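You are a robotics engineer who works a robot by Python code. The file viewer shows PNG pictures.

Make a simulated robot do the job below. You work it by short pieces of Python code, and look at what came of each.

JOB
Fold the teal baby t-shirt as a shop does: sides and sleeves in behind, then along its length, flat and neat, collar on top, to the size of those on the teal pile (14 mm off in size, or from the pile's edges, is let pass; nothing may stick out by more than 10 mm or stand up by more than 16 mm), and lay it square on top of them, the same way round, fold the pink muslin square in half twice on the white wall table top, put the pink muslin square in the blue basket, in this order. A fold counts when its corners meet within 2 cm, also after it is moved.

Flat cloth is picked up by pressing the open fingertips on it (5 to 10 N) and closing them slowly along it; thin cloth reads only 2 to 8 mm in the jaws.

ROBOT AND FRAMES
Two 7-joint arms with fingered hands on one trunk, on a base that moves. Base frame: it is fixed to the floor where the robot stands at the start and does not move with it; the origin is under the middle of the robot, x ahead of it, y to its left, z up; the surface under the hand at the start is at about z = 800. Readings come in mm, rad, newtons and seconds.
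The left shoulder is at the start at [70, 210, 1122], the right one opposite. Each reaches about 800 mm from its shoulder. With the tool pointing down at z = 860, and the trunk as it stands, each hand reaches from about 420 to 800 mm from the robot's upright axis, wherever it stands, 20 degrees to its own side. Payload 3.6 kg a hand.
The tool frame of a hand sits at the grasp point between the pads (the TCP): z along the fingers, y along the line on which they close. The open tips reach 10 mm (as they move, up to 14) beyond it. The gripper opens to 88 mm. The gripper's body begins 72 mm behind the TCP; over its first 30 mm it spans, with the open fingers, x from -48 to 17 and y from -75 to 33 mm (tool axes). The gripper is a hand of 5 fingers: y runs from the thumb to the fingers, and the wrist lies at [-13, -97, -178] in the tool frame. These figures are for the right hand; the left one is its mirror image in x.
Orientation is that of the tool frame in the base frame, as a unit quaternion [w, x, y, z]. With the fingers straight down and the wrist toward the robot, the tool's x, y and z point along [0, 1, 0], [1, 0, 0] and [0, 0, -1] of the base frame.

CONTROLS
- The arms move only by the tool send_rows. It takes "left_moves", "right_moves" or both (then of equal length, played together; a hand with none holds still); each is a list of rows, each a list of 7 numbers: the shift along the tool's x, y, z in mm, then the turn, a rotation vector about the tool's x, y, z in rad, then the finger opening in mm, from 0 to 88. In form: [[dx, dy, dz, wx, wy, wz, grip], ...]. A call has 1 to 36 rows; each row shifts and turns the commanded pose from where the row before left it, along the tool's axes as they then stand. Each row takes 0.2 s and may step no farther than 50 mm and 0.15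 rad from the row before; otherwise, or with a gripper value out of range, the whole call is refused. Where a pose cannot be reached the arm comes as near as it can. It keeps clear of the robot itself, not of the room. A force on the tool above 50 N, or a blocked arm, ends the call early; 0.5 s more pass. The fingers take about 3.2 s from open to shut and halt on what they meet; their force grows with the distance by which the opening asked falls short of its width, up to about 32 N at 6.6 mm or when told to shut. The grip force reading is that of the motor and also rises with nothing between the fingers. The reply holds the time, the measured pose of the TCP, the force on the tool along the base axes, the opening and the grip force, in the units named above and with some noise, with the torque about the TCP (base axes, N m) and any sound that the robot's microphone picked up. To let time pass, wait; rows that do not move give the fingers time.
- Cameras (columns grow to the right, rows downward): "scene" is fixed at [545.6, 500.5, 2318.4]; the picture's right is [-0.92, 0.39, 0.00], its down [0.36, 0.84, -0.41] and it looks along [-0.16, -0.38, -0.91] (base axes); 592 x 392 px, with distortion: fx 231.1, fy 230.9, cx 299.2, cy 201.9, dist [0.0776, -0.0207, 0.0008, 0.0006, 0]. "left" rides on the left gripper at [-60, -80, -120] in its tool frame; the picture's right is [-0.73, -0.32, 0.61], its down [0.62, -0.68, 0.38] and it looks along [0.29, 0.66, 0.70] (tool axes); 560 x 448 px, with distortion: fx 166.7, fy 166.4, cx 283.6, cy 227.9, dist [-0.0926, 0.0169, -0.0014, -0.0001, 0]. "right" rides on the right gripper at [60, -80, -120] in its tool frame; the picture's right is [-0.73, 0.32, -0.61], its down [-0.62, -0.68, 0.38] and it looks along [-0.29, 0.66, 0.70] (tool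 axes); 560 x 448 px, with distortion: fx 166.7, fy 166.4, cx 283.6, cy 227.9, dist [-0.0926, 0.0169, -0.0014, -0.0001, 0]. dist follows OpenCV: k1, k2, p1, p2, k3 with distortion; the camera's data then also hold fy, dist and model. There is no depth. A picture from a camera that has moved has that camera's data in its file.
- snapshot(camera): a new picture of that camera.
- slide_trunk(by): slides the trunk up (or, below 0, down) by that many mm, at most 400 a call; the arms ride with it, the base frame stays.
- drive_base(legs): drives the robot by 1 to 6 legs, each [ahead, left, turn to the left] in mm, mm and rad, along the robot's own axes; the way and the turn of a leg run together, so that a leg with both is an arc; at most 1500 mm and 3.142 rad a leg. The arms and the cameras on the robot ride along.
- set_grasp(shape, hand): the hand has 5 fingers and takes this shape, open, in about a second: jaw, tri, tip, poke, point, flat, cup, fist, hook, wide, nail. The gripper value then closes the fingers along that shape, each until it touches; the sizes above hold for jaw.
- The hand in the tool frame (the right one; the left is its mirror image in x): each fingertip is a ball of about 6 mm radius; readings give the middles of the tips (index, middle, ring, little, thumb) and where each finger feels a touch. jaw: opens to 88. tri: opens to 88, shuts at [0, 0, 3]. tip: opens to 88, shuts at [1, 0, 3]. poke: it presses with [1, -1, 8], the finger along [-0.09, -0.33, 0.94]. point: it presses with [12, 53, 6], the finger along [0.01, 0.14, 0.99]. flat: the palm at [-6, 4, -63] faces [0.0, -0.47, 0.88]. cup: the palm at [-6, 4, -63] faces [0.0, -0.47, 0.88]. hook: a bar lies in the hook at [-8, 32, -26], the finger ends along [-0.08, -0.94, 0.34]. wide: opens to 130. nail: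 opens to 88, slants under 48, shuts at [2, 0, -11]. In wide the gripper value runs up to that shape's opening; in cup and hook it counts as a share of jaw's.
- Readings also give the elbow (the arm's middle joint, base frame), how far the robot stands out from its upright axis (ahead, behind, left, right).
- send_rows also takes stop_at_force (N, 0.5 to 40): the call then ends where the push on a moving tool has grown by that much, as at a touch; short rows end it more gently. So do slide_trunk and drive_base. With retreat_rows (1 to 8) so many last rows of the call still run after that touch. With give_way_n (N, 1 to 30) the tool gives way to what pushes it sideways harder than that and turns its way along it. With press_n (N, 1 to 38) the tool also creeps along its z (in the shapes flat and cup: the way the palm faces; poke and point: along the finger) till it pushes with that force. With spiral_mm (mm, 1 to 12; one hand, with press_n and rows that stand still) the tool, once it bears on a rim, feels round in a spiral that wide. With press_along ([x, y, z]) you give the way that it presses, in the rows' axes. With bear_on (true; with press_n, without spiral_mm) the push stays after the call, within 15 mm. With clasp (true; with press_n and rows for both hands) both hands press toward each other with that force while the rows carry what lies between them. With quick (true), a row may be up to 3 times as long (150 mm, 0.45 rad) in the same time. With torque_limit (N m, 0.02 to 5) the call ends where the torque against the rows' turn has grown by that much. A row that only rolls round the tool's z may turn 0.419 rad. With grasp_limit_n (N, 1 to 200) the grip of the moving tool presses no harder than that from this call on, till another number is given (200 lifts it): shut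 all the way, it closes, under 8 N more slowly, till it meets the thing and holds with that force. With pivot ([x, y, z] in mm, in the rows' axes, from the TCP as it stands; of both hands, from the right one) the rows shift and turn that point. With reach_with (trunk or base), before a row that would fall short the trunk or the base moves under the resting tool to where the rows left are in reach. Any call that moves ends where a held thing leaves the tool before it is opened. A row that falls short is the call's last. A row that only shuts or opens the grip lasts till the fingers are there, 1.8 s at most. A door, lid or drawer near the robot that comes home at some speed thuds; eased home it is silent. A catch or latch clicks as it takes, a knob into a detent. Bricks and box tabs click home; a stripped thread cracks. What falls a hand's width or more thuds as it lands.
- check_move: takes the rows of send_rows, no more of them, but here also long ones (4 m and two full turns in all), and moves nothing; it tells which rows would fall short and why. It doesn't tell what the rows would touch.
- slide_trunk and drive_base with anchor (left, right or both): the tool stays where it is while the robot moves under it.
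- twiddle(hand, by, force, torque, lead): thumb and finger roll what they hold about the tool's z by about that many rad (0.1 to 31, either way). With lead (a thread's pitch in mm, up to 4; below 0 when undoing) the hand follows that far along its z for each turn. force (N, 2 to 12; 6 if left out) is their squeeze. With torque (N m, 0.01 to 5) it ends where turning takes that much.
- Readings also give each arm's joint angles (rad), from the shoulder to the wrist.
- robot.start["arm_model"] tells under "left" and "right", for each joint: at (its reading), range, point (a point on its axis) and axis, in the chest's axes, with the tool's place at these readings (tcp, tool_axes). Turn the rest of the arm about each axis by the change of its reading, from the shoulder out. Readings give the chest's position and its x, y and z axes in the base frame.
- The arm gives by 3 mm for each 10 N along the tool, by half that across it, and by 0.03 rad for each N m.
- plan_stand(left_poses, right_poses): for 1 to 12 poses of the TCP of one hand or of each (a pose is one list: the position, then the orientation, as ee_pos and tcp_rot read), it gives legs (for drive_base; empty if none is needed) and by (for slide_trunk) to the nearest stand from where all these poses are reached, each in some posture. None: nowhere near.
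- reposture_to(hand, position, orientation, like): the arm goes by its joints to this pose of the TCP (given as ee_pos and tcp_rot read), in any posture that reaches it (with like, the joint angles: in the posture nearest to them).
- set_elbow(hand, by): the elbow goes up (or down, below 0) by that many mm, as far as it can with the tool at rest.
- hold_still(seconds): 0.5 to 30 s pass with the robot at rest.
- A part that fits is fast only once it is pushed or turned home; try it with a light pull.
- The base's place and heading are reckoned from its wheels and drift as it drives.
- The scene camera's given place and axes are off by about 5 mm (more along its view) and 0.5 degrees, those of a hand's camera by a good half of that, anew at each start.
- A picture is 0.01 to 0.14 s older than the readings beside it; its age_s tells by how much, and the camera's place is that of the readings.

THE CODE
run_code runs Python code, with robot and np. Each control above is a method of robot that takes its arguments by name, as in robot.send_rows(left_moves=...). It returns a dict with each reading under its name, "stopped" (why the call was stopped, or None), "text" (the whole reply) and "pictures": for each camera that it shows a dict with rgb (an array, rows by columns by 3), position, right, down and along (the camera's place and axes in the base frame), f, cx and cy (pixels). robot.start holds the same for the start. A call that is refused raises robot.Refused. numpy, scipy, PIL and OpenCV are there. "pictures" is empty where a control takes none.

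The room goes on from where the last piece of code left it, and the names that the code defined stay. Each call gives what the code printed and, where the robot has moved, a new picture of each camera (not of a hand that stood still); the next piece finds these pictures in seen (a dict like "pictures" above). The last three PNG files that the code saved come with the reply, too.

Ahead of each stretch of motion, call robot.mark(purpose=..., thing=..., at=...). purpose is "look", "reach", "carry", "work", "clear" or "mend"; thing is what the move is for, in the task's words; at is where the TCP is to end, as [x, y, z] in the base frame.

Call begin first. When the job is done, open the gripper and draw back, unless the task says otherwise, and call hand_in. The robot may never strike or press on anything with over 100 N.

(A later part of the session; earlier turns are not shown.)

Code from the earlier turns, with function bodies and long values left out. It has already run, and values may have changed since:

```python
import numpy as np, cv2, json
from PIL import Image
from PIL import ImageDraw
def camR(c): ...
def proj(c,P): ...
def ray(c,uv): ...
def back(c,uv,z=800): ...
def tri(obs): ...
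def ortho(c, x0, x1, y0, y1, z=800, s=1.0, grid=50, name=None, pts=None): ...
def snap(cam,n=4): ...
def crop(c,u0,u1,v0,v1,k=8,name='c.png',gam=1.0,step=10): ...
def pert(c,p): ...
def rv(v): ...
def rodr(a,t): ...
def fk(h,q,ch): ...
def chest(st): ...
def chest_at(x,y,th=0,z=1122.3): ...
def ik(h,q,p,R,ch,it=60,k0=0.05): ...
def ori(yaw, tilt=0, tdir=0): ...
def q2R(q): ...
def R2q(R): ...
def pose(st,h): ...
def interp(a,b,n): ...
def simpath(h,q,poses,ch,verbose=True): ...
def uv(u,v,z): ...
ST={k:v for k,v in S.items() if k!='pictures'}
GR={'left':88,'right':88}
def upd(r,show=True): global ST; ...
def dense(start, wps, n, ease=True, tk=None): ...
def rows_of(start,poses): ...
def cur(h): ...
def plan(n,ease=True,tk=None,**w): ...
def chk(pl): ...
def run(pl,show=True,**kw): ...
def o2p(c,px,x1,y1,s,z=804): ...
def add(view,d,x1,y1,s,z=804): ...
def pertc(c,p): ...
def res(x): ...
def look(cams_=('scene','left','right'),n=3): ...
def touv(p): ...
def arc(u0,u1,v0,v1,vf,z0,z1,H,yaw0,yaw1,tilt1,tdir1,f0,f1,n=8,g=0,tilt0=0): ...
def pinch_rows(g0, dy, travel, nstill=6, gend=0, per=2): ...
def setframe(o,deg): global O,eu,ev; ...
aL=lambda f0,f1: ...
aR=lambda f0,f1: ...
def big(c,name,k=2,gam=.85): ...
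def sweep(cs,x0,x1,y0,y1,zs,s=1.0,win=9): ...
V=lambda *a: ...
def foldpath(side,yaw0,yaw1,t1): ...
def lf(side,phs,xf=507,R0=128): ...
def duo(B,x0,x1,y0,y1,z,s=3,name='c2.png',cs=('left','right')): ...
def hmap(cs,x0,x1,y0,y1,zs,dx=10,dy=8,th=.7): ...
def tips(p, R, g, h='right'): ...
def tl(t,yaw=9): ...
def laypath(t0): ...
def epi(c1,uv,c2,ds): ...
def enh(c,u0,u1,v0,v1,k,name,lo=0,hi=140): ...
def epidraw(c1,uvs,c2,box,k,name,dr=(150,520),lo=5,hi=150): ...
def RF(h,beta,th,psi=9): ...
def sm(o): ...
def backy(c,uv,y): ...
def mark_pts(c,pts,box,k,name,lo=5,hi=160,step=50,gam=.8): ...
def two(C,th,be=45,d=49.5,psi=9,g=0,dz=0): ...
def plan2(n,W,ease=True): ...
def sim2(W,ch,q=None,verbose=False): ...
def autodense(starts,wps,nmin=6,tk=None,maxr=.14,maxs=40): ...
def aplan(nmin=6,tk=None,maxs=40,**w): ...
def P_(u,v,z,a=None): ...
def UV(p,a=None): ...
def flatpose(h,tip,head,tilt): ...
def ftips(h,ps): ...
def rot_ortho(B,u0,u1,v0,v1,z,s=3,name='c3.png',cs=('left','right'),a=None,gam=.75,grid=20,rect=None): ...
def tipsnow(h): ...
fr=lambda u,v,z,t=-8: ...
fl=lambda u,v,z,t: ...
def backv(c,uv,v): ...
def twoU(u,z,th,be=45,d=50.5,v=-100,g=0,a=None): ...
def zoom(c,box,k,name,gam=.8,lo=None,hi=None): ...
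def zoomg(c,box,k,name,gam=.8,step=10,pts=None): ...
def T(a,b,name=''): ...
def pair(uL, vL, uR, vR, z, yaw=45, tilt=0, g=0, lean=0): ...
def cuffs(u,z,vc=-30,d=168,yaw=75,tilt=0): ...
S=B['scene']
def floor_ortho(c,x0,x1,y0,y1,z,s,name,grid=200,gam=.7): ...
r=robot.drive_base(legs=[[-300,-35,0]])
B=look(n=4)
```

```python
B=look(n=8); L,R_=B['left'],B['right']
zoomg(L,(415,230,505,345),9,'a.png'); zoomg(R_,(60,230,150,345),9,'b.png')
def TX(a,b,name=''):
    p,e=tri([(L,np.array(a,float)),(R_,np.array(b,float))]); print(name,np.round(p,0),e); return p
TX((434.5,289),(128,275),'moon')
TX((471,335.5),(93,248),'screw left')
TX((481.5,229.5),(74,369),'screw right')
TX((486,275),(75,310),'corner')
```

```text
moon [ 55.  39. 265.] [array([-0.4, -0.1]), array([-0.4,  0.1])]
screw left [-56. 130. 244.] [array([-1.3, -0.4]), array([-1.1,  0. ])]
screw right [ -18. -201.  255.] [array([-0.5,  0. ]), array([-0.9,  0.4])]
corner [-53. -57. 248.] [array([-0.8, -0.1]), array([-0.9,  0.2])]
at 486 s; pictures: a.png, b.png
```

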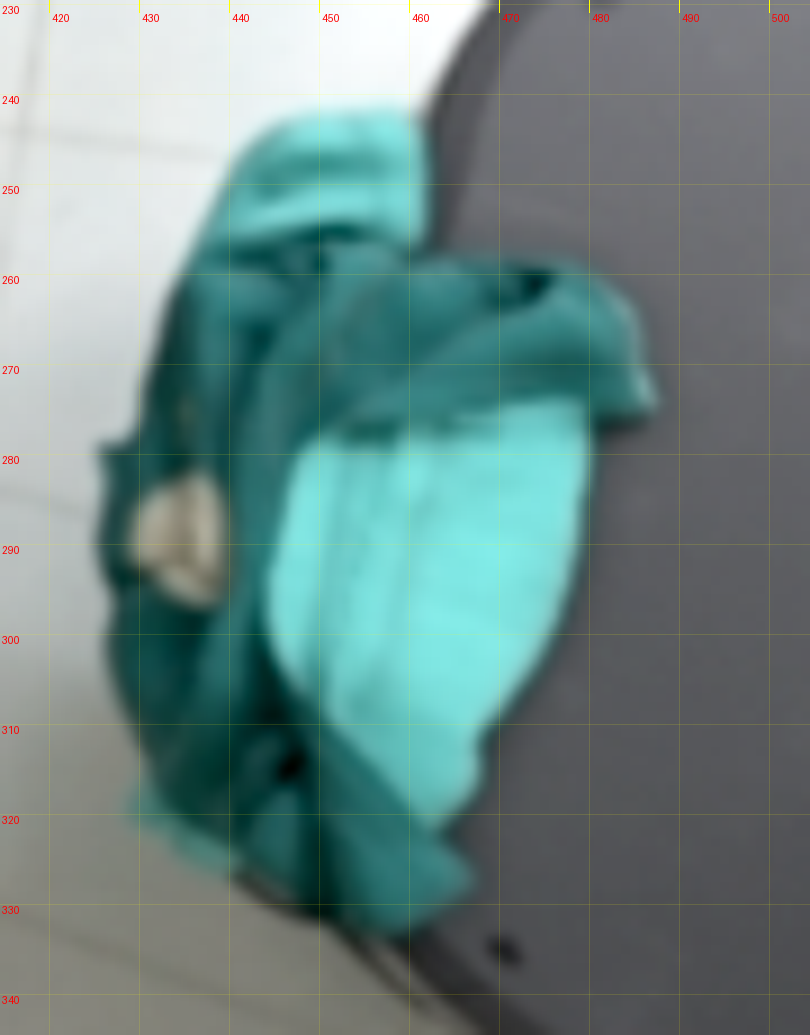

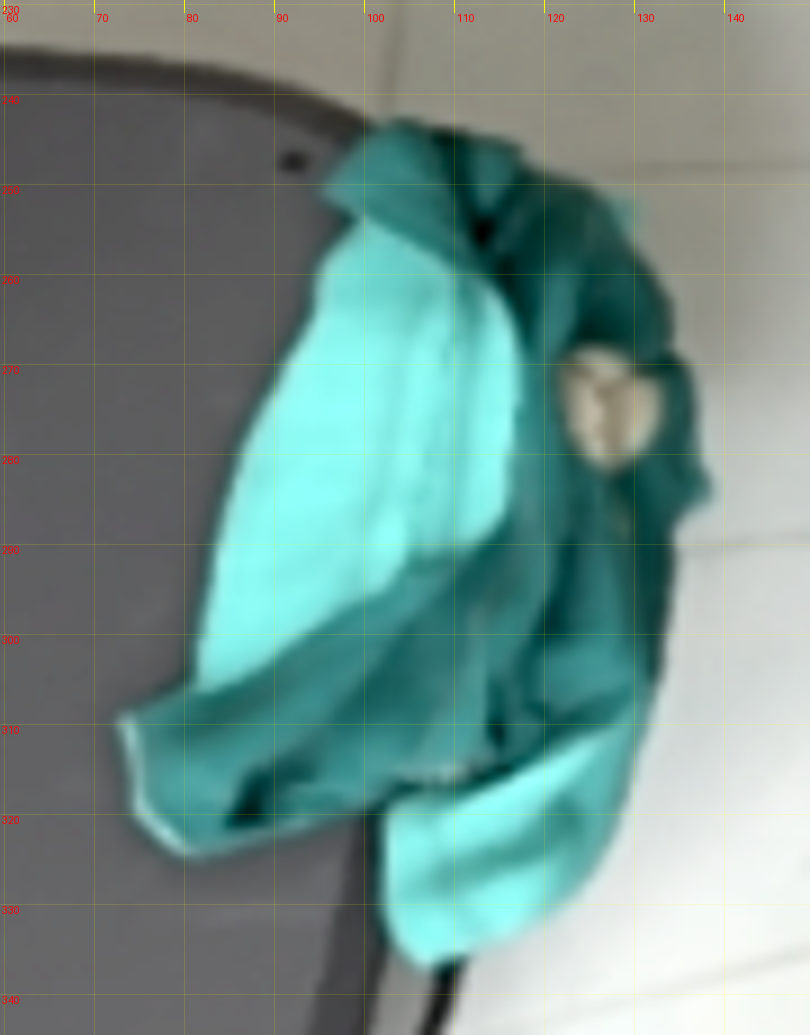

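```python
TX((467.5,327),(95,251),'left corner')
TX((457,333),(103,243),'left corner2')
TX((447,280),(115,288),'hem far right')
TX((444,296),(117,268),'hem far left')
TX((476,259),(81,324),'right fold')
TX((425,279),(138,284),'collar?')
TX((457,242),(107,336),'sleeve right')
bx,by,bh=ST['robot x, y, heading']
for cz in (923,860,800,740):
  for yaw in (45,70,90):
    W=[{'left':(V(60,130,420),ori(-yaw),0),'right':(V(60,-70,420),ori(yaw),0)},{'left':(V(-20,115,330),ori(-yaw),0),'right':(V(-30,-65,330),ori(yaw),0)},{'left':(V(-20,115,260),ori(-yaw),0),'right':(V(-35,-65,260),ori(yaw),0)}]
    o=sim2(W,chest_at(bx-6,by-2,0,cz))
    print(cz,yaw,'L',sm(o['left']),'| R',sm(o['right']),'elb',np.round(o['left'][-1][3][3]),np.round(o['right'][-1][3][3]),'wr',np.round(o['right'][-1][3][5]))
```

```text
left corner [-41. 112. 276.] [array([-0.8, -0.2]), array([-0.7,  0. ])]
left corner2 [-25. 139. 278.] [array([-0.2, -0.1]), array([-0.2,  0. ])]
hem far right [ 29.  -2. 270.] [array([0.3, 0. ]), array([ 0.3, -0.1])]
hem far left [ 28.  54. 304.] [array([-0.1, -0. ]), array([-0.1,  0. ])]
right fold [-25. -95. 267.] [array([1.2, 0. ]), array([ 1.6, -0.5])]
collar? [ 86.  12. 238.] [array([0.2, 0. ]), array([ 0.2, -0. ])]
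sleeve right [  32. -137.  268.] [array([0.2, 0. ]), array([ 0.3, -0.1])]
923 45 L 0/0.45 0/0.73 0/1.09 | R 0/0.48 0/0.65 0/0.80 elb [-141.  342.  682.] [-131. -361.  629.] wr [ -95. -142.  438.]
923 70 L 0/0.51 0/0.77 0/1.10 | R 0/0.56 0/0.81 0/0.84 elb [-104.  347.  689.] [ -95. -373.  635.] wr [ -56. -160.  438.]
923 90 L 0/0.03 0/0.50 0/0.53 | R 0/0.62 0/0.80 0/0.78 elb [-21. 333. 704.] [ -39. -366.  647.] wr [ -22. -162.  438.]
860 45 L 0/0.23 0/0.46 0/0.77 | R 0/0.30 0/0.46 0/0.67 elb [-118.  382.  658.] [-117. -397.  580.] wr [ -95. -142.  438.]
860 70 L 0/0.32 0/0.50 0/0.81 | R 0/0.35 0/0.54 0/0.84 elb [-97. 386. 665.] [ -79. -409.  591.] wr [ -56. -160.  438.]
860 90 L 0/0.09 0/0.55 0/0.56 | R 0/0.42 0/0.58 0/0.82 elb [-26. 375. 680.] [ -36. -404.  601.] wr [ -22. -162.  438.]
800 45 L 0/0.04 0/0.23 0/0.50 | R 0/0.12 0/0.27 0/0.49 elb [-107.  408.  634.] [-103. -419.  532.] wr [ -95. -142.  438.]
800 70 L 0/0.14 0/0.27 0/0.54 | R 0/0.17 0/0.31 0/0.57 elb [-93. 412. 643.] [ -62. -431.  548.] wr [ -56. -160.  438.]
800 90 L 0/0.23 0/0.32 0/0.59 | R 0/0.25 0/0.35 0/0.61 elb [-58. 408. 649.] [ -26. -428.  560.] wr [ -22. -162.  438.]
740 45 L 103/0.02 89/0.02 0/0.26 | R 25/0.02 10/0.06 0/0.30 elb [-103.  428.  610.] [ -76. -431.  484.] wr [ -95. -142.  438.]
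740 70 L 19/0.02 19/0.07 0/0.31 | R 0/0.03 0/0.11 0/0.34 elb [-90. 432. 623.] [ -40. -445.  505.] wr [ -56. -160.  438.]
740 90 L 0/0.09 0/0.12 0/0.36 | R 0/0.12 0/0.15 0/0.38 elb [-71. 428. 624.] [ -10. -443.  518.] wr [ -22. -162.  438.]
at 486 s; pictures: none, as the robot has not moved
```

```python
robot.mark(purpose='mend',thing='fallen teal baby t-shirt',at=[-10.,-75.,360.])
upd(robot.slide_trunk(by=-400))
pl=aplan(10,left=[(V(0,135,365),ori(-50),40)],right=[(V(-5,-80,360),ori(50),40)]); chk(pl)
```

```text
t 492.1 stopped None
  left [178.9, 132.7, 474.8] F [0.3, 0.0, 1.5] open 21.4 ff 0.1 elbow [8.0, 408.0, 832.0]
  right [219.7, -48.1, 475.2] F [0.3, 0.3, 0.4] open 18.4 ff 0.1 elbow [102.0, -393.0, 774.0]
left_moves max step 30.0 rot 0.040
right_moves max step 36.4 rot 0.015
every row is in reach
left fingertips at the last pose, as now bent (base frame): [[7.0, 121.0, 362.0], [18.0, 129.0, 362.0], [29.0, 138.0, 365.0], [39.0, 144.0, 375.0], [-10.0, 148.0, 363.0]]
right fingertips at the last pose, as now bent (base frame): [[2.0, -64.0, 355.0], [13.0, -73.0, 356.0], [23.0, -82.0, 359.0], [35.0, -89.0, 369.0], [-15.0, -93.0, 356.0]]
at 492 s; pictures: scene, right, left
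```

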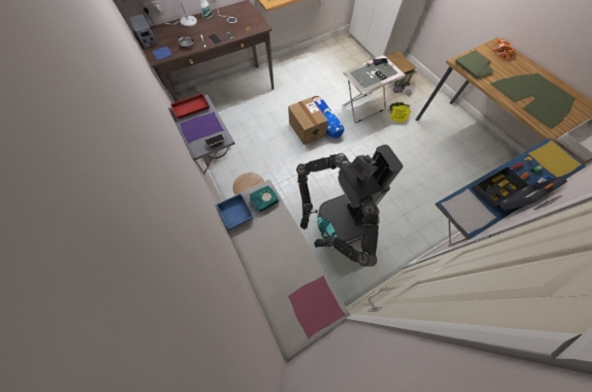

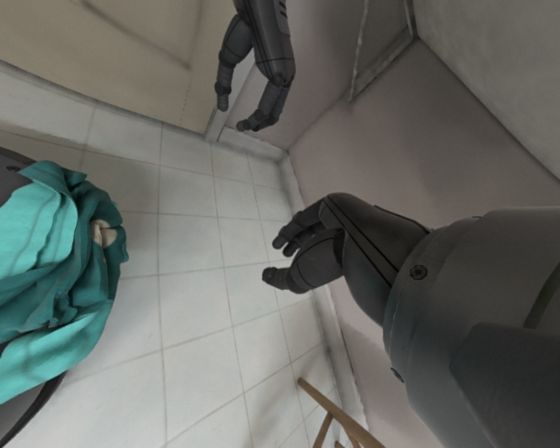

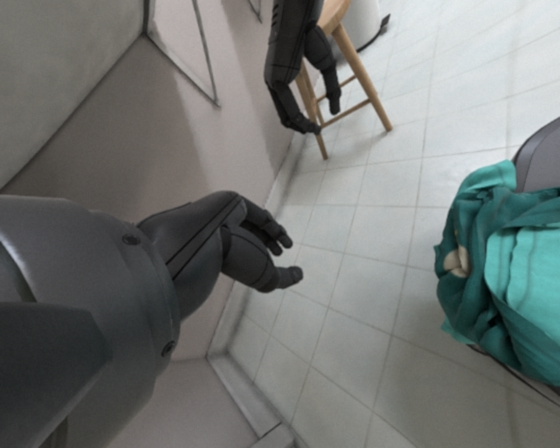

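```python
r=run(pl)
B=look(n=6); L,R_=B['left'],B['right']
big(L,'a.png',gam=.7); big(R_,'b.png',gam=.7)
rot_ortho(B,-90,110,-160,170,268,s=2.2,name='c3.png',a=0,gam=.6)
```

```text
t 495.9 stopped None
  left [0.7, 135.1, 364.6] F [0.4, 0.2, 0.8] open 39.8 ff 0.0 elbow [-70.0, 408.0, 764.0]
  right [-4.6, -80.0, 359.3] F [-0.2, 0.6, 0.6] open 37.4 ff 0.1 elbow [-56.0, -424.0, 670.0]
  err left [ 0.7  0.1 -0.4] deg 0.2
  err right [ 0.4  0.  -0.7] deg 0.1
at 496 s; pictures: scene, right, left, a.png, b.png, c3.png
```

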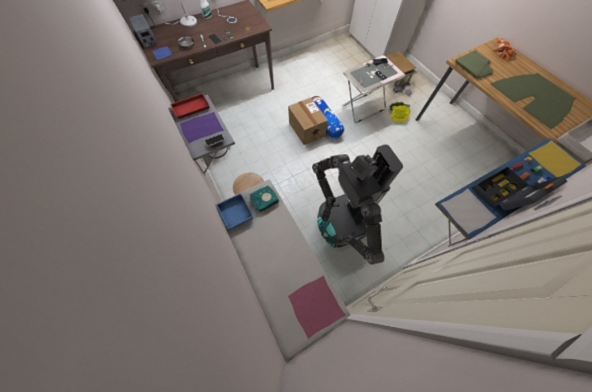

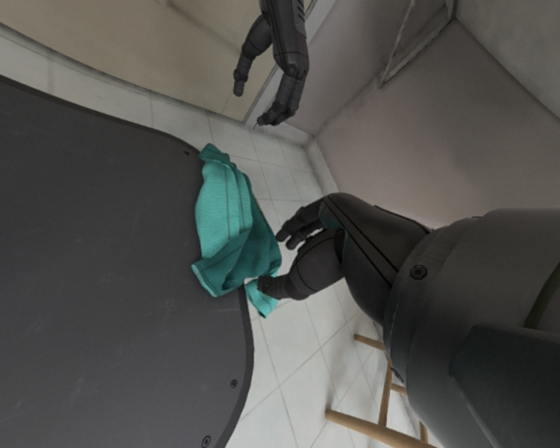

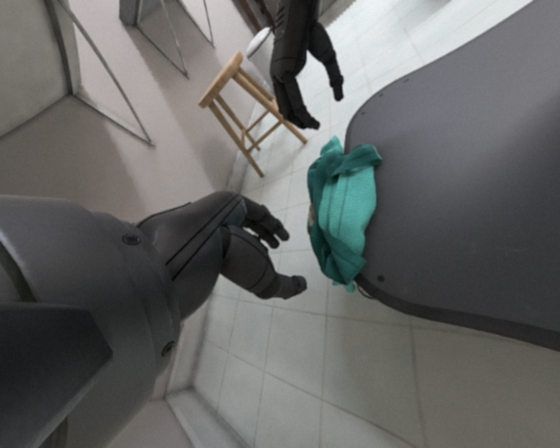

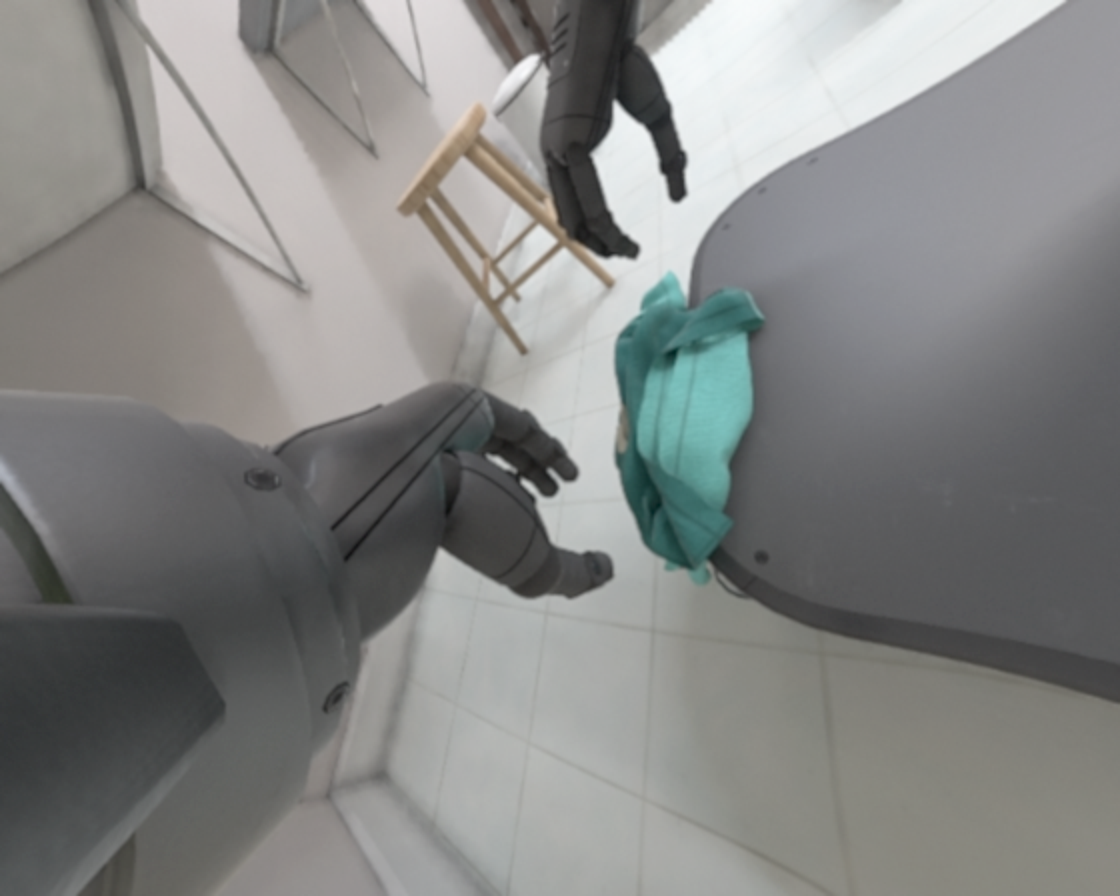

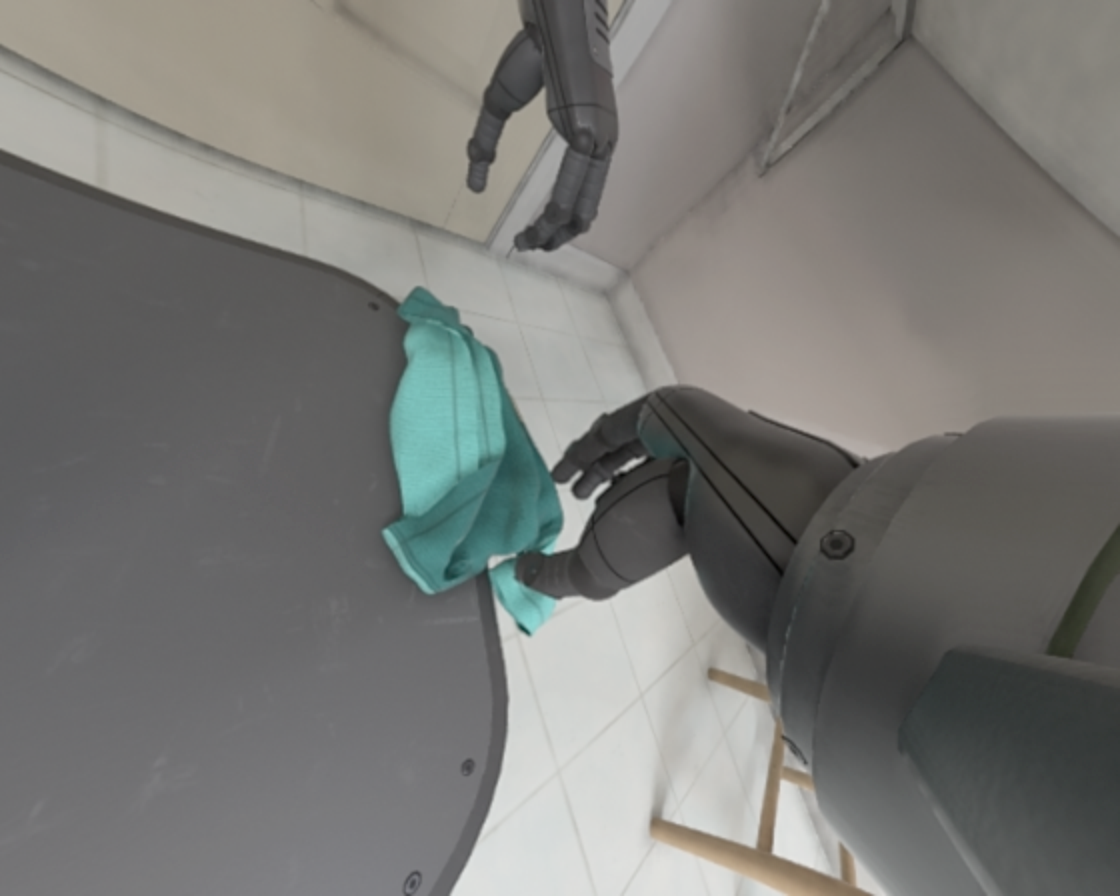

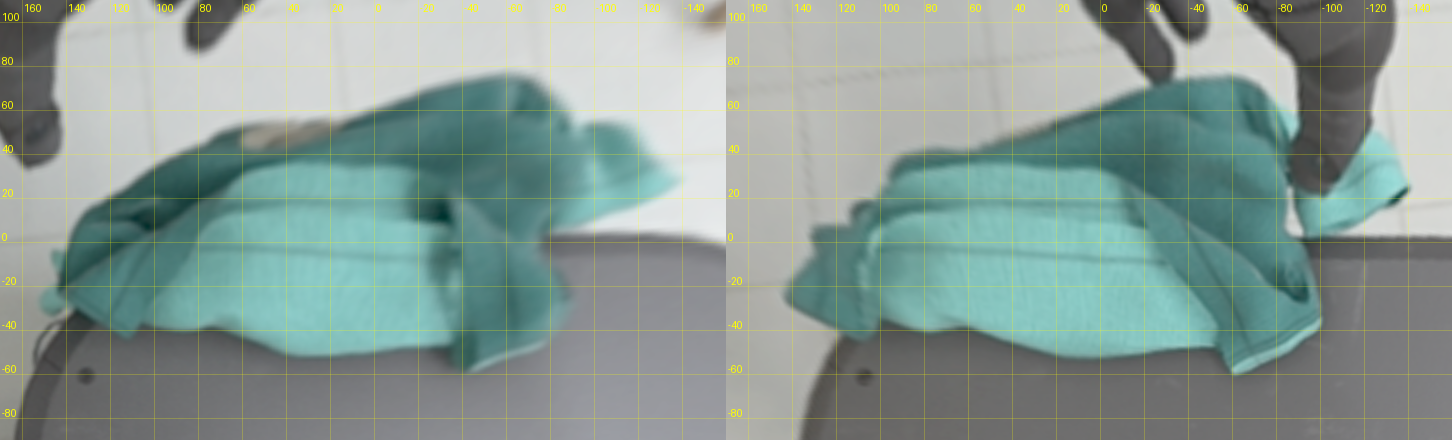

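```python
zoomg(L,(300,130,400,300),7,'a.png',gam=.7); zoomg(R_,(185,135,290,320),7,'b.png',gam=.7)
for z in (275,262,252):
    pl=aplan(6,left=[(V(-22,118,z),ori(-50),40)],right=[(V(-35,-68,z),ori(50),40)]); chk(pl)
```

```text
left_moves max step 25.4 rot 0.001
right_moves max step 24.4 rot 0.001
every row is in reach
left fingertips at the last pose, as now bent (base frame): [[-10.0, 96.0, 272.0], [2.0, 104.0, 272.0], [13.0, 113.0, 274.0], [24.0, 120.0, 285.0], [-38.0, 138.0, 273.0]]
right fingertips at the last pose, as now bent (base frame): [[-23.0, -45.0, 271.0], [-11.0, -53.0, 272.0], [0.0, -63.0, 274.0], [11.0, -69.0, 285.0], [-52.0, -88.0, 272.0]]
left_moves max step 28.7 rot 0.001
right_moves max step 27.7 rot 0.001
every row is in reach
left fingertips at the last pose, as now bent (base frame): [[-10.0, 96.0, 259.0], [2.0, 104.0, 259.0], [13.0, 113.0, 261.0], [24.0, 120.0, 272.0], [-38.0, 138.0, 260.0]]
right fingertips at the last pose, as now bent (base frame): [[-23.0, -45.0, 258.0], [-11.0, -53.0, 259.0], [0.0, -63.0, 261.0], [11.0, -69.0, 272.0], [-52.0, -88.0, 259.0]]
left_moves max step 31.4 rot 0.001
right_moves max step 30.3 rot 0.001
left hand would fall short: row 6 (row 6: the arm would meet the robot's body; short by 7.0 mm and 0.0 rad; no clear posture reaches the last pose from here; it does with the base -100.0 mm ahead and 0.0 to the left; with reach_with the robot looks for a place from which the rows are in reach)
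right hand would fall short: row 5, 6 (row 5: the arm would meet the robot's body; short by 4.0 mm and 0.0 rad; no clear posture reaches the last pose from here; it does with the base -141.0 mm ahead and 141.0 to the left; with reach_with the robot looks for a place from which the rows are in reach)
left fingertips at the last pose, as now bent (base frame): [[-10.0, 96.0, 249.0], [2.0, 104.0, 249.0], [12.0, 113.0, 251.0], [24.0, 120.0, 262.0], [-39.0, 138.0, 250.0]]
right fingertips at the last pose, as now bent (base frame): [[-23.0, -45.0, 248.0], [-11.0, -53.0, 249.0], [0.0, -63.0, 251.0], [11.0, -69.0, 262.0], [-52.0, -88.0, 249.0]]
at 496 s; pictures: scene, a.png, b.png
```

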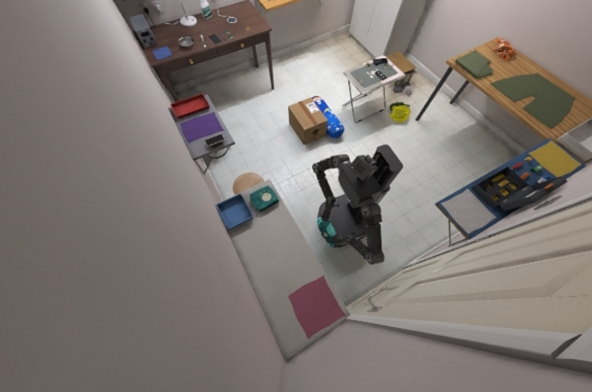

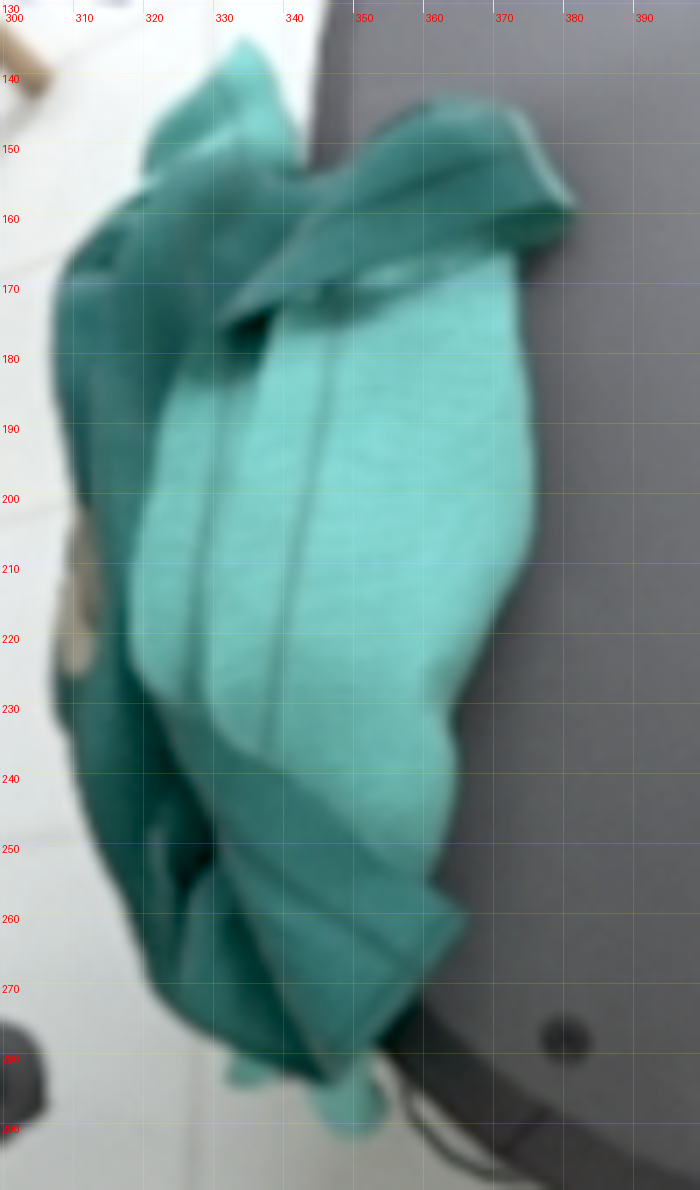

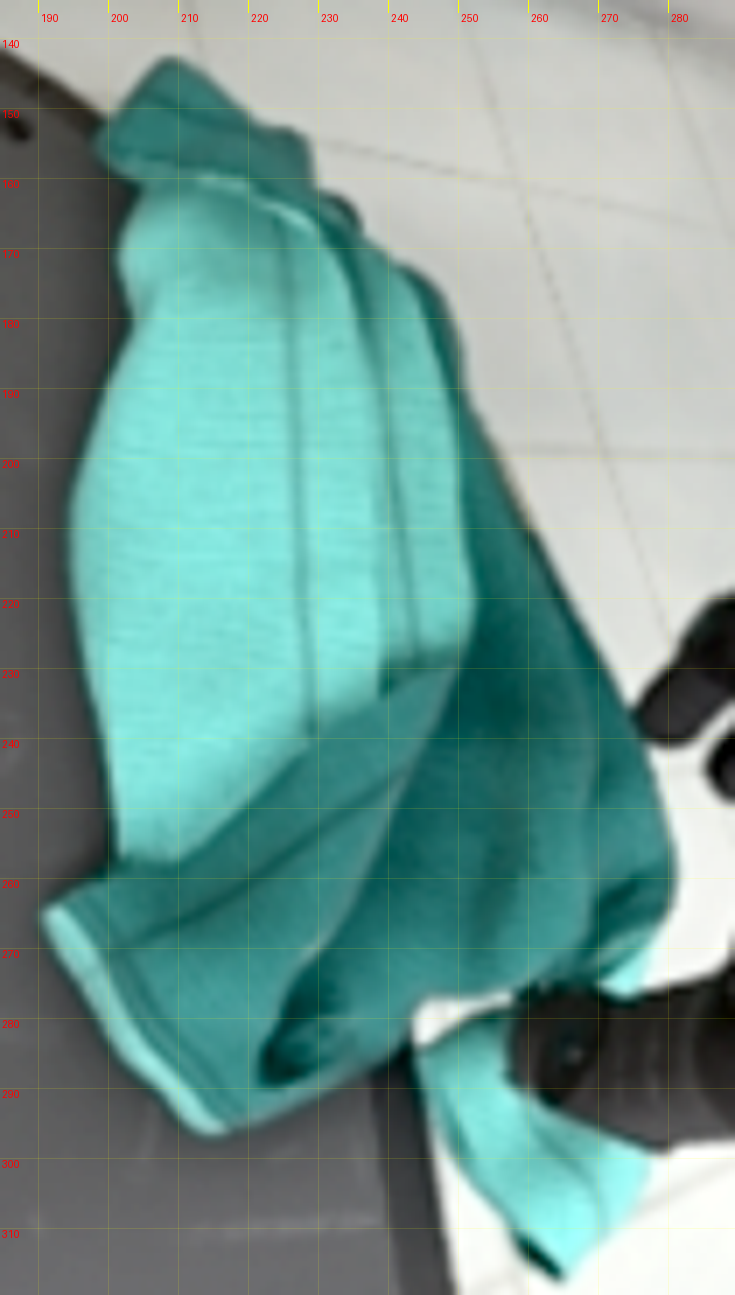

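```python
P={}
P['Rc']=TX((381.5,159),(191,265),'R corner')
P['Rs']=TX((374,151),(200,270),'R stitch/seam')
P['Rf']=TX((372,145),(214,296),'R seam fold')
P['Rh']=TX((331,176),(248,230),'R hem apex')
P['Rh2']=TX((343,163),(242,245),'R stitch apex')
P['Lc']=TX((366,260.5),(198,155),'L corner')
P['Lf']=TX((346,284.5),(209,143),'L seam fold')
P['Ls']=TX((358,269),(204.5,148.5),'L stitch/seam')
P['Lh']=TX((330,235),(229,166),'L hem')
P['scr']=TX((380.5,278),(187,153),'screw')
Z=hmap([L,R_],-60,40,-100,150,np.arange(235,310,1.)+0,dx=8,dy=10,th=.6)
```

```text
R corner [-57. -58. 253.] [array([ 0.3, -0. ]), array([ 0.4, -0. ])]
R stitch/seam [-49. -67. 265.] [array([ 0.8, -0.1]), array([ 1.1, -0.1])]
R seam fold [-37. -99. 251.] [array([-2.4,  0.1]), array([-3.4,  0.5])]
R hem apex [ 14. -21. 283.] [array([-0., -0.]), array([-0.,  0.])]
R stitch apex [ -2. -43. 283.] [array([-1.6, -0.1]), array([-1.9,  0.2])]
L corner [-44. 111. 266.] [array([0.4, 0.1]), array([0.3, 0. ])]
L seam fold [-24. 144. 267.] [array([1.5, 0.3]), array([1.1, 0.1])]
L stitch/seam [-36. 123. 271.] [array([-0.3, -0. ]), array([-0.2, -0. ])]
L hem [ -2.  85. 287.] [array([1.4, 0.2]), array([ 1.2, -0.1])]
screw [-57. 128. 247.] [array([-0.5, -0.1]), array([-0.3, -0.1])]
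     150  140  130  120  110  100   90   80   70   60   50   40   30   20   10    0  -10  -20  -30  -40  -50  -60  -70  -80  -90
40 -551    . -545 -543 -508 -535 -532    .    . -523 -527 -536 -563 -540 -539 -521 -521 -519 -510 -511    . -522    .    . -553
32 -512 -547 -544 -544    .    .    .    .    . -518 -522 -521 -557 -538 -537 -516 -516 -518 -521 -510    .    .    .    .    .
24 -499 -547    . -544    .    .    .    . -511 -515 -520 -524 -517 -517 -527 -519 -514    . -492 -544 -514 -516    . -517 -516
16 -537    .    . -554 -565    .    .    . -512 -514 -523 -522 -511 -515 -526 -527 -528    . -518 -543    .    . -518    .    .
8 -538 -538    .    .    .    . -530    . -519 -522 -523 -523 -510 -523 -520 -528    . -519 -519 -520 -522    .    .    . -546
0    .    .    .    .    .    .    . -516 -518 -518 -517 -523 -519 -523 -530 -525 -524 -519    . -521 -523    .    .    . -546
-8 -536    .    .    .    .    .    . -514 -516 -516 -518 -519 -518 -513 -520 -527 -533 -532 -503    . -522    .    . -550    .
-16 -534 -535    . -564    .    . -515 -565 -515 -505 -510 -509 -514 -514 -514 -528 -534 -536 -541    .    .    .    .    .    .
-24    .    .    . -563    .    . -531 -565 -543 -532 -495 -509 -504 -508 -510    .    . -536    .    .    . -528    .    . -535
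-32    .    .    . -563 -537 -542 -541 -540 -542 -542 -542 -543 -548 -559 -565 -555 -551 -551 -554 -548    . -531    .    .    .
-40 -556 -556    .    . -537 -542 -540 -540 -542 -542 -543 -545 -548 -549 -554 -554 -550 -550 -551 -548 -547    . -544 -542    .
-48 -557 -555 -554 -553 -564 -541 -541 -540 -542 -543 -544 -546 -549 -549 -554 -553 -550 -550 -551 -549 -549    . -546 -543 -541
-56    . -554 -553 -553 -553 -544 -539 -519 -542 -542 -543 -548 -549 -549 -554 -553 -550 -549 -551 -551    . -546 -547 -545 -542
at 496 s; pictures: none, as the robot has not moved
```

```python
pl=aplan(9,left=[(V(-25,121,310),ori(-42),38),(V(-26,120,263),ori(-40),38)],right=[(V(-31,-68,305),ori(37),40),(V(-33,-67,262),ori(35),40)]); chk(pl)
robot.mark(purpose='mend',thing='hem corners of the fallen teal baby t-shirt',at=[-33.,-67.,262.])
r=run(pl)
B=look(n=3); big(B['left'],'a.png',gam=.7); big(B['right'],'b.png',gam=.7)
```

```text
left_moves max step 19.8 rot 0.044
right_moves max step 19.2 rot 0.066
every row is in reach
left fingertips at the last pose, as now bent (base frame): [[-10.0, 100.0, 260.0], [0.0, 111.0, 260.0], [9.0, 121.0, 262.0], [19.0, 130.0, 273.0], [-46.0, 137.0, 261.0]]
right fingertips at the last pose, as now bent (base frame): [[-15.0, -48.0, 258.0], [-6.0, -59.0, 259.0], [2.0, -71.0, 261.0], [11.0, -80.0, 272.0], [-54.0, -82.0, 259.0]]
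t 498.3 stopped None
  left [-25.6, 120.6, 264.0] F [0.5, -0.3, 3.6] open 38.8 ff 0.0 elbow [-97.0, 349.0, 689.0]
  right [-33.1, -66.4, 262.7] F [0.4, 0.5, 1.0] open 37.7 ff 0.0 elbow [-115.0, -357.0, 629.0]
  err left [0.4 0.6 1. ] deg 0.2
  err right [-0.1  0.6  0.7] deg 0.2
at 498 s; pictures: scene, right, left, a.png, b.png
```

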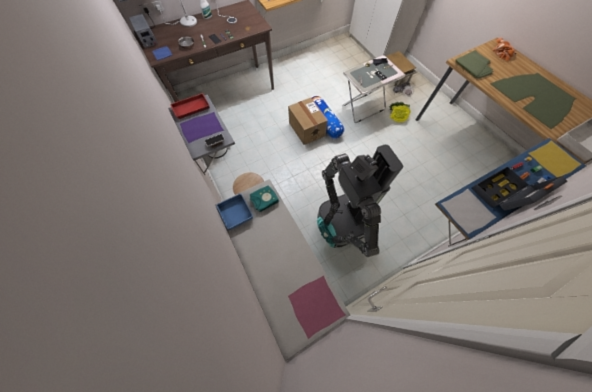

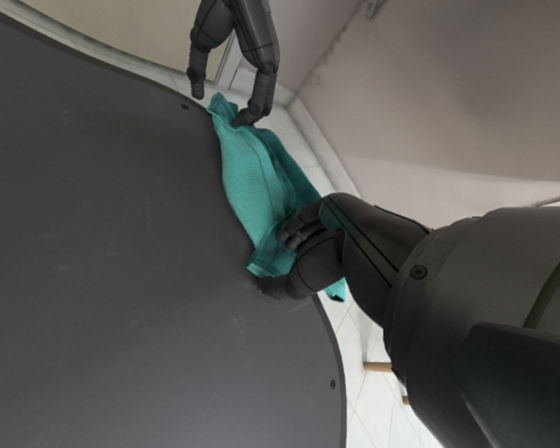

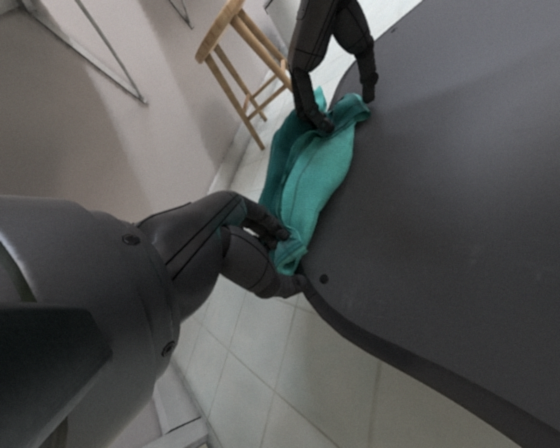

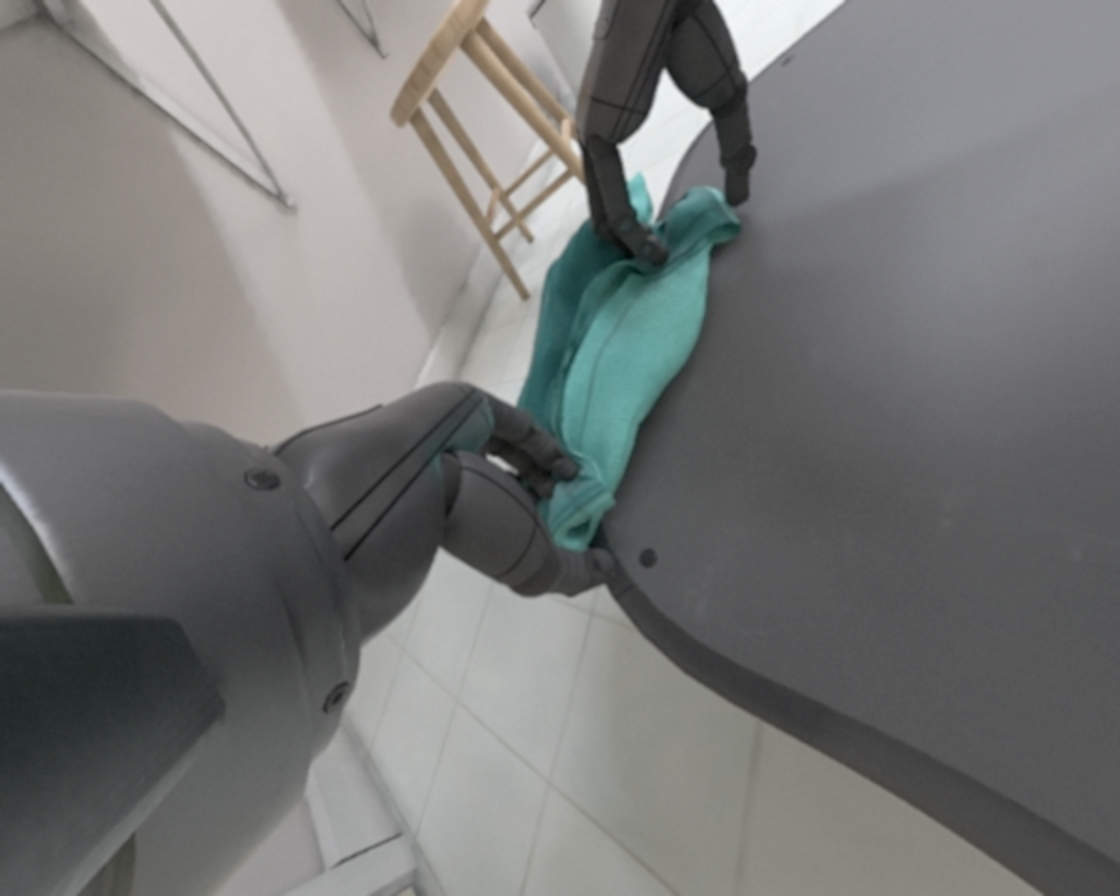

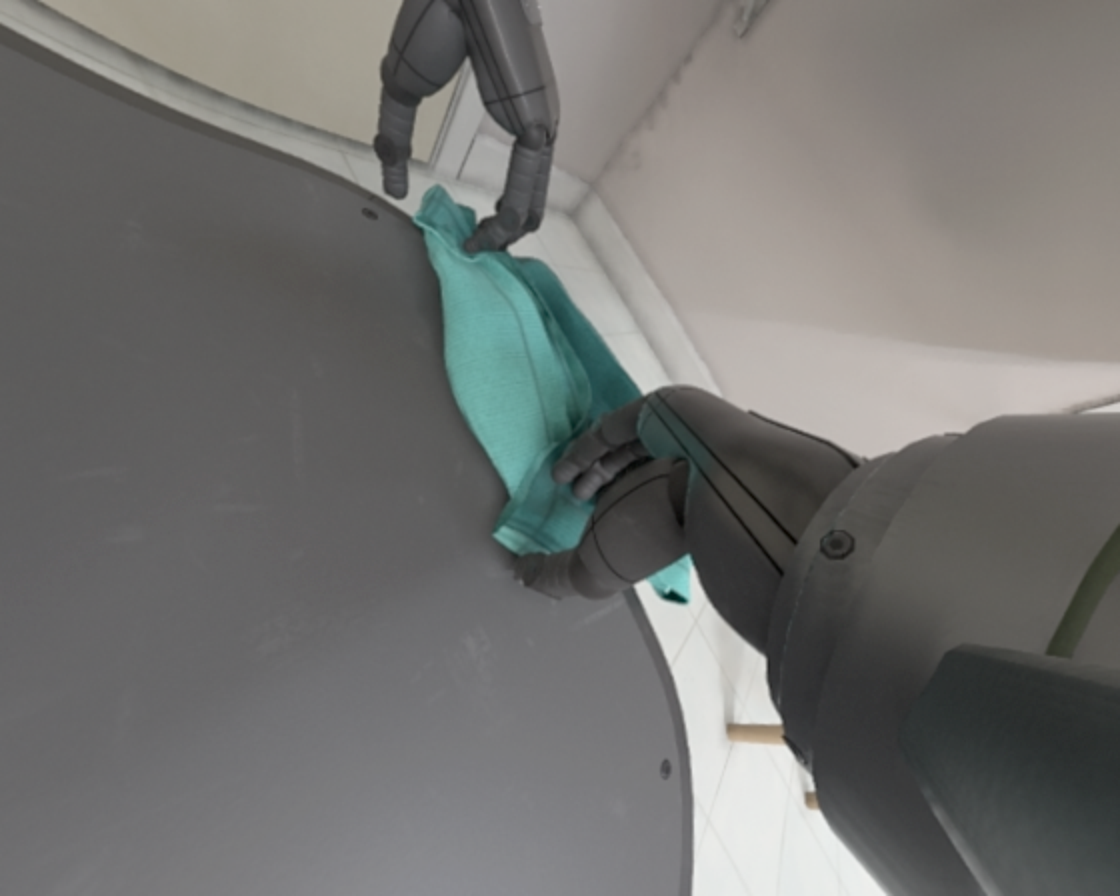

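```python
rows=pinch_rows(38,1,0,nstill=0,per=1)
r=robot.send_rows(left_moves=rows,right_moves=rows,grasp_limit_n=14); GR['left']=GR['right']=0; upd(r)
pl=aplan(8,left=[(V(-22,120,290),ori(-40),0),(V(0,122,335),ori(-42),0)],right=[(V(-30,-66,290),ori(35),0),(V(-3,-64,335),ori(40),0)])
r=run(pl)
B=look(n=3); big(B['left'],'a.png',gam=.7); big(B['right'],'b.png',gam=.7)
```

```text
t 502.0 stopped None
  left [-25.6, 120.6, 264.0] F [0.7, -0.4, 3.2] open 6.1 ff 13.9 elbow [-97.0, 349.0, 689.0]
  right [-33.1, -66.4, 262.7] F [0.4, 0.6, 0.7] open 8.8 ff 14.2 elbow [-114.0, -357.0, 629.0]
t 504.1 stopped None
  left [-0.4, 121.6, 333.8] F [-0.2, -0.1, 0.4] open 6.1 ff 14.2 elbow [-75.0, 387.0, 733.0]
  right [-2.6, -64.7, 334.0] F [-0.8, -0.4, -0.4] open 7.1 ff 13.6 elbow [-76.0, -395.0, 649.0]
  err left [-0.4 -0.4 -1.2] deg 0.3
  err right [ 0.4 -0.7 -1. ] deg 0.4
at 505 s; pictures: scene, right, left, a.png, b.png
```

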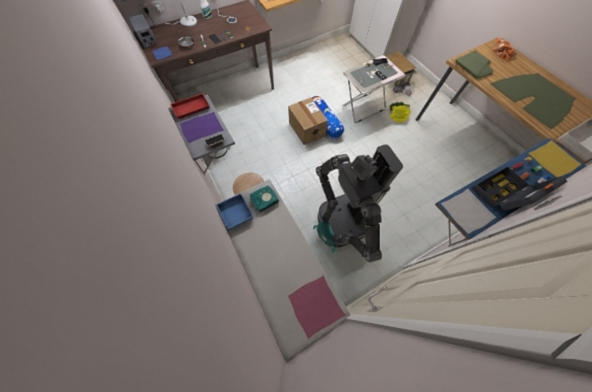

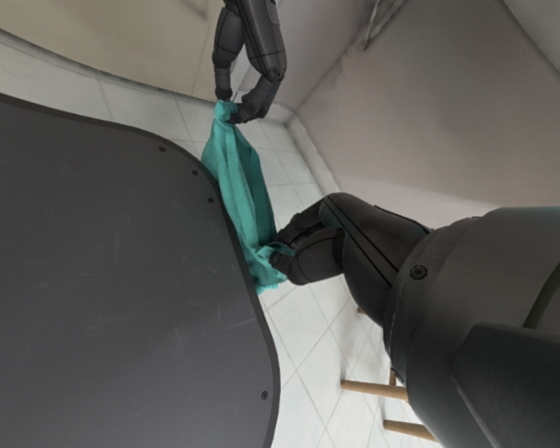

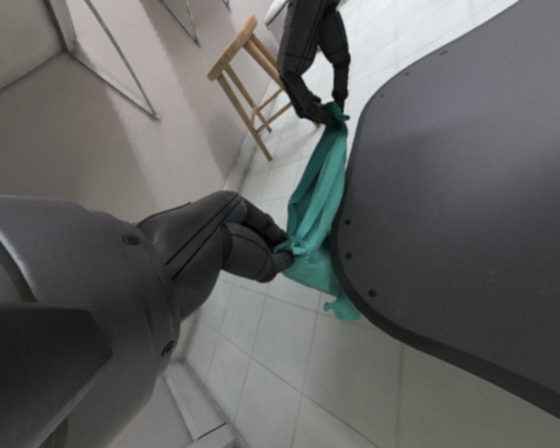

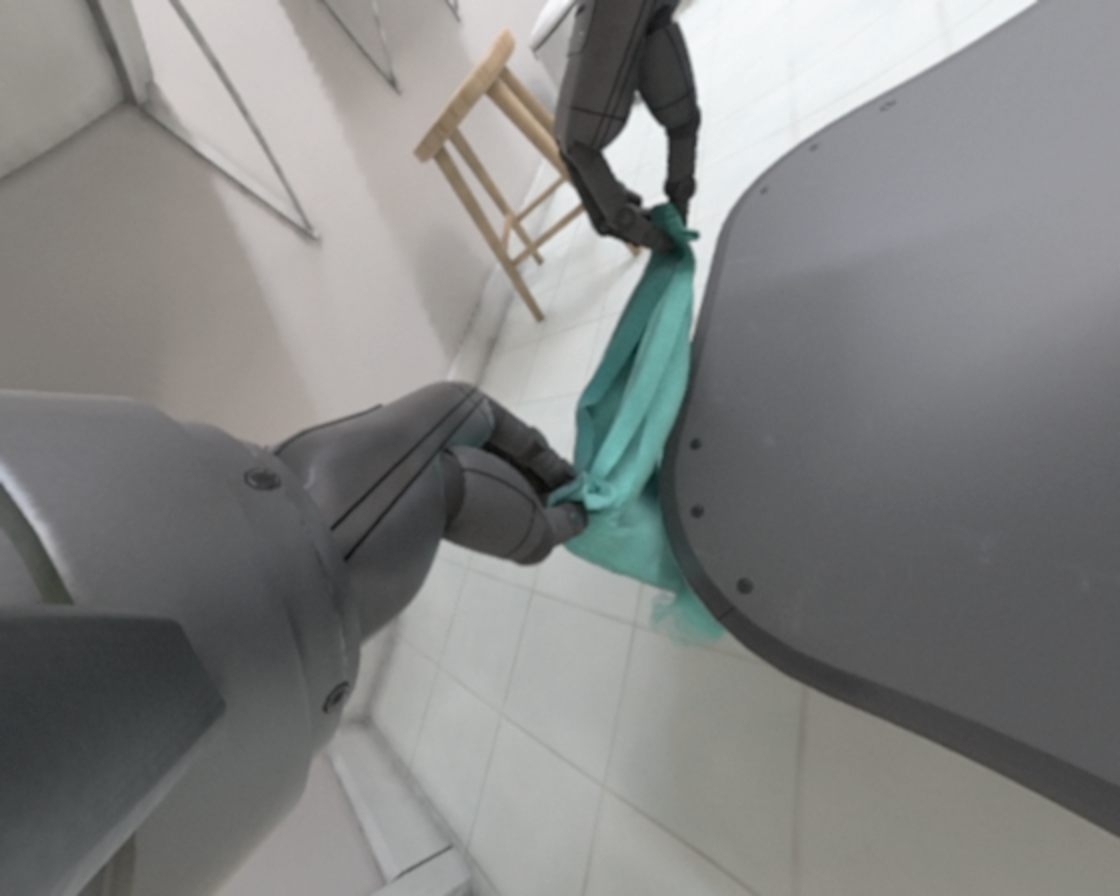

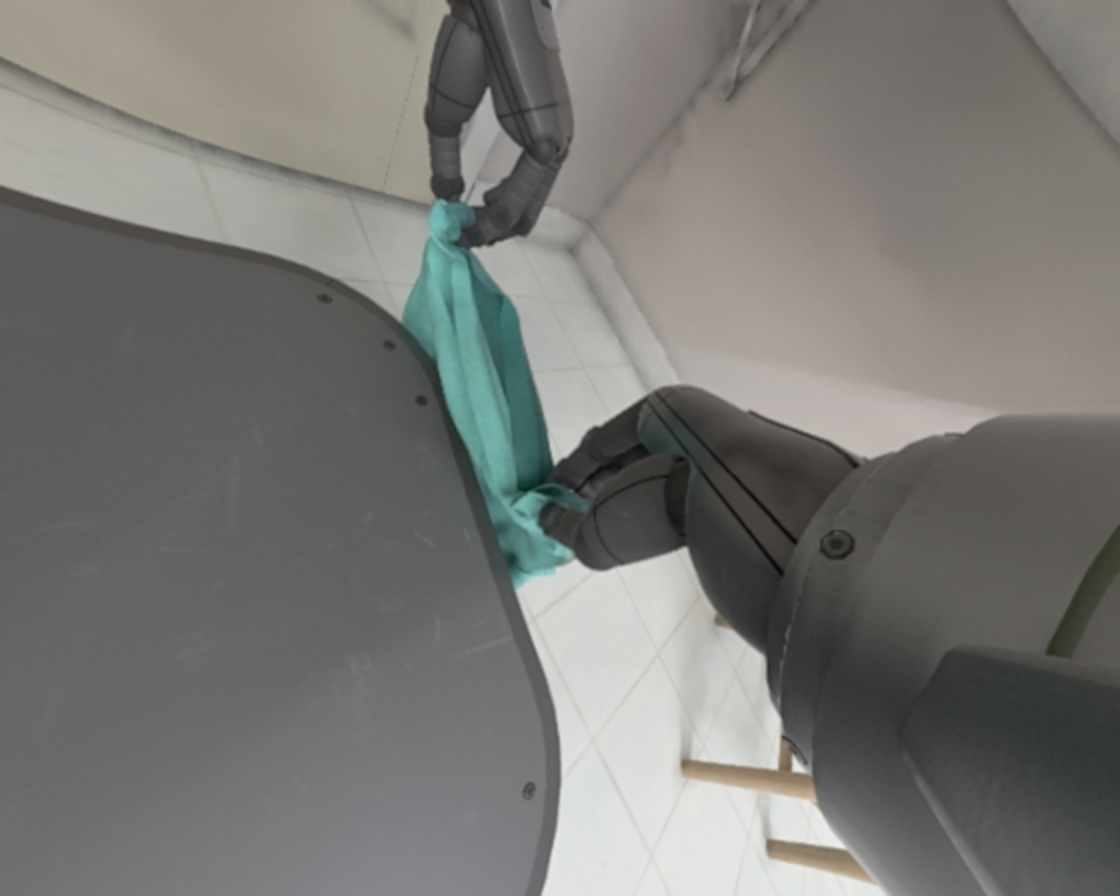

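```python
cy=20
pl=aplan(14,left=[(V(70,122,410),ori(-42),0),(V(170,cy+97,490),ori(-42),0)],right=[(V(70,-68,410),ori(45),0),(V(180,cy-97,490),ori(50),0)]); chk(pl)
robot.mark(purpose='mend',thing='teal baby t-shirt',at=[180.,-77.,890.])
r=run(pl)
upd(robot.slide_trunk(by=400))
B=look(n=3); big(B['left'],'a.png',gam=.7); big(B['right'],'b.png',gam=.7); zoomg(B['scene'],(260,170,380,290),8,'c.png',step=20,gam=.6)
```

```text
left_moves max step 28.5 rot 0.001
right_moves max step 29.7 rot 0.024
every row is in reach
left fingertips at the last pose, as now bent (base frame): [[176.0, 107.0, 486.0], [182.0, 119.0, 488.0], [189.0, 132.0, 490.0], [199.0, 141.0, 500.0], [170.0, 118.0, 490.0]]
right fingertips at the last pose, as now bent (base frame): [[182.0, -65.0, 487.0], [192.0, -76.0, 488.0], [201.0, -88.0, 490.0], [212.0, -95.0, 500.0], [178.0, -76.0, 490.0]]
t 509.3 stopped None
  left [170.4, 117.8, 489.5] F [-0.5, 0.0, 1.0] open 6.1 ff 13.5 elbow [12.0, 409.0, 841.0]
  right [180.1, -76.5, 490.0] F [-0.4, 0.2, -0.5] open 7.1 ff 13.9 elbow [60.0, -433.0, 752.0]
  err left [ 0.4  0.8 -0.5] deg 0.3
  err right [0.1 0.5 0. ] deg 0.5
t 514.9 stopped None
  left [170.8, 118.0, 889.4] F [0.3, -0.4, 1.0] open 6.1 ff 14.4 elbow [12.0, 409.0, 1241.0]
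  right [180.4, -76.6, 889.9] F [0.1, 0.4, -0.7] open 7.1 ff 14.2 elbow [59.0, -433.0, 1152.0]
at 515 s; pictures: scene, right, left, a.png, b.png, c.png
```

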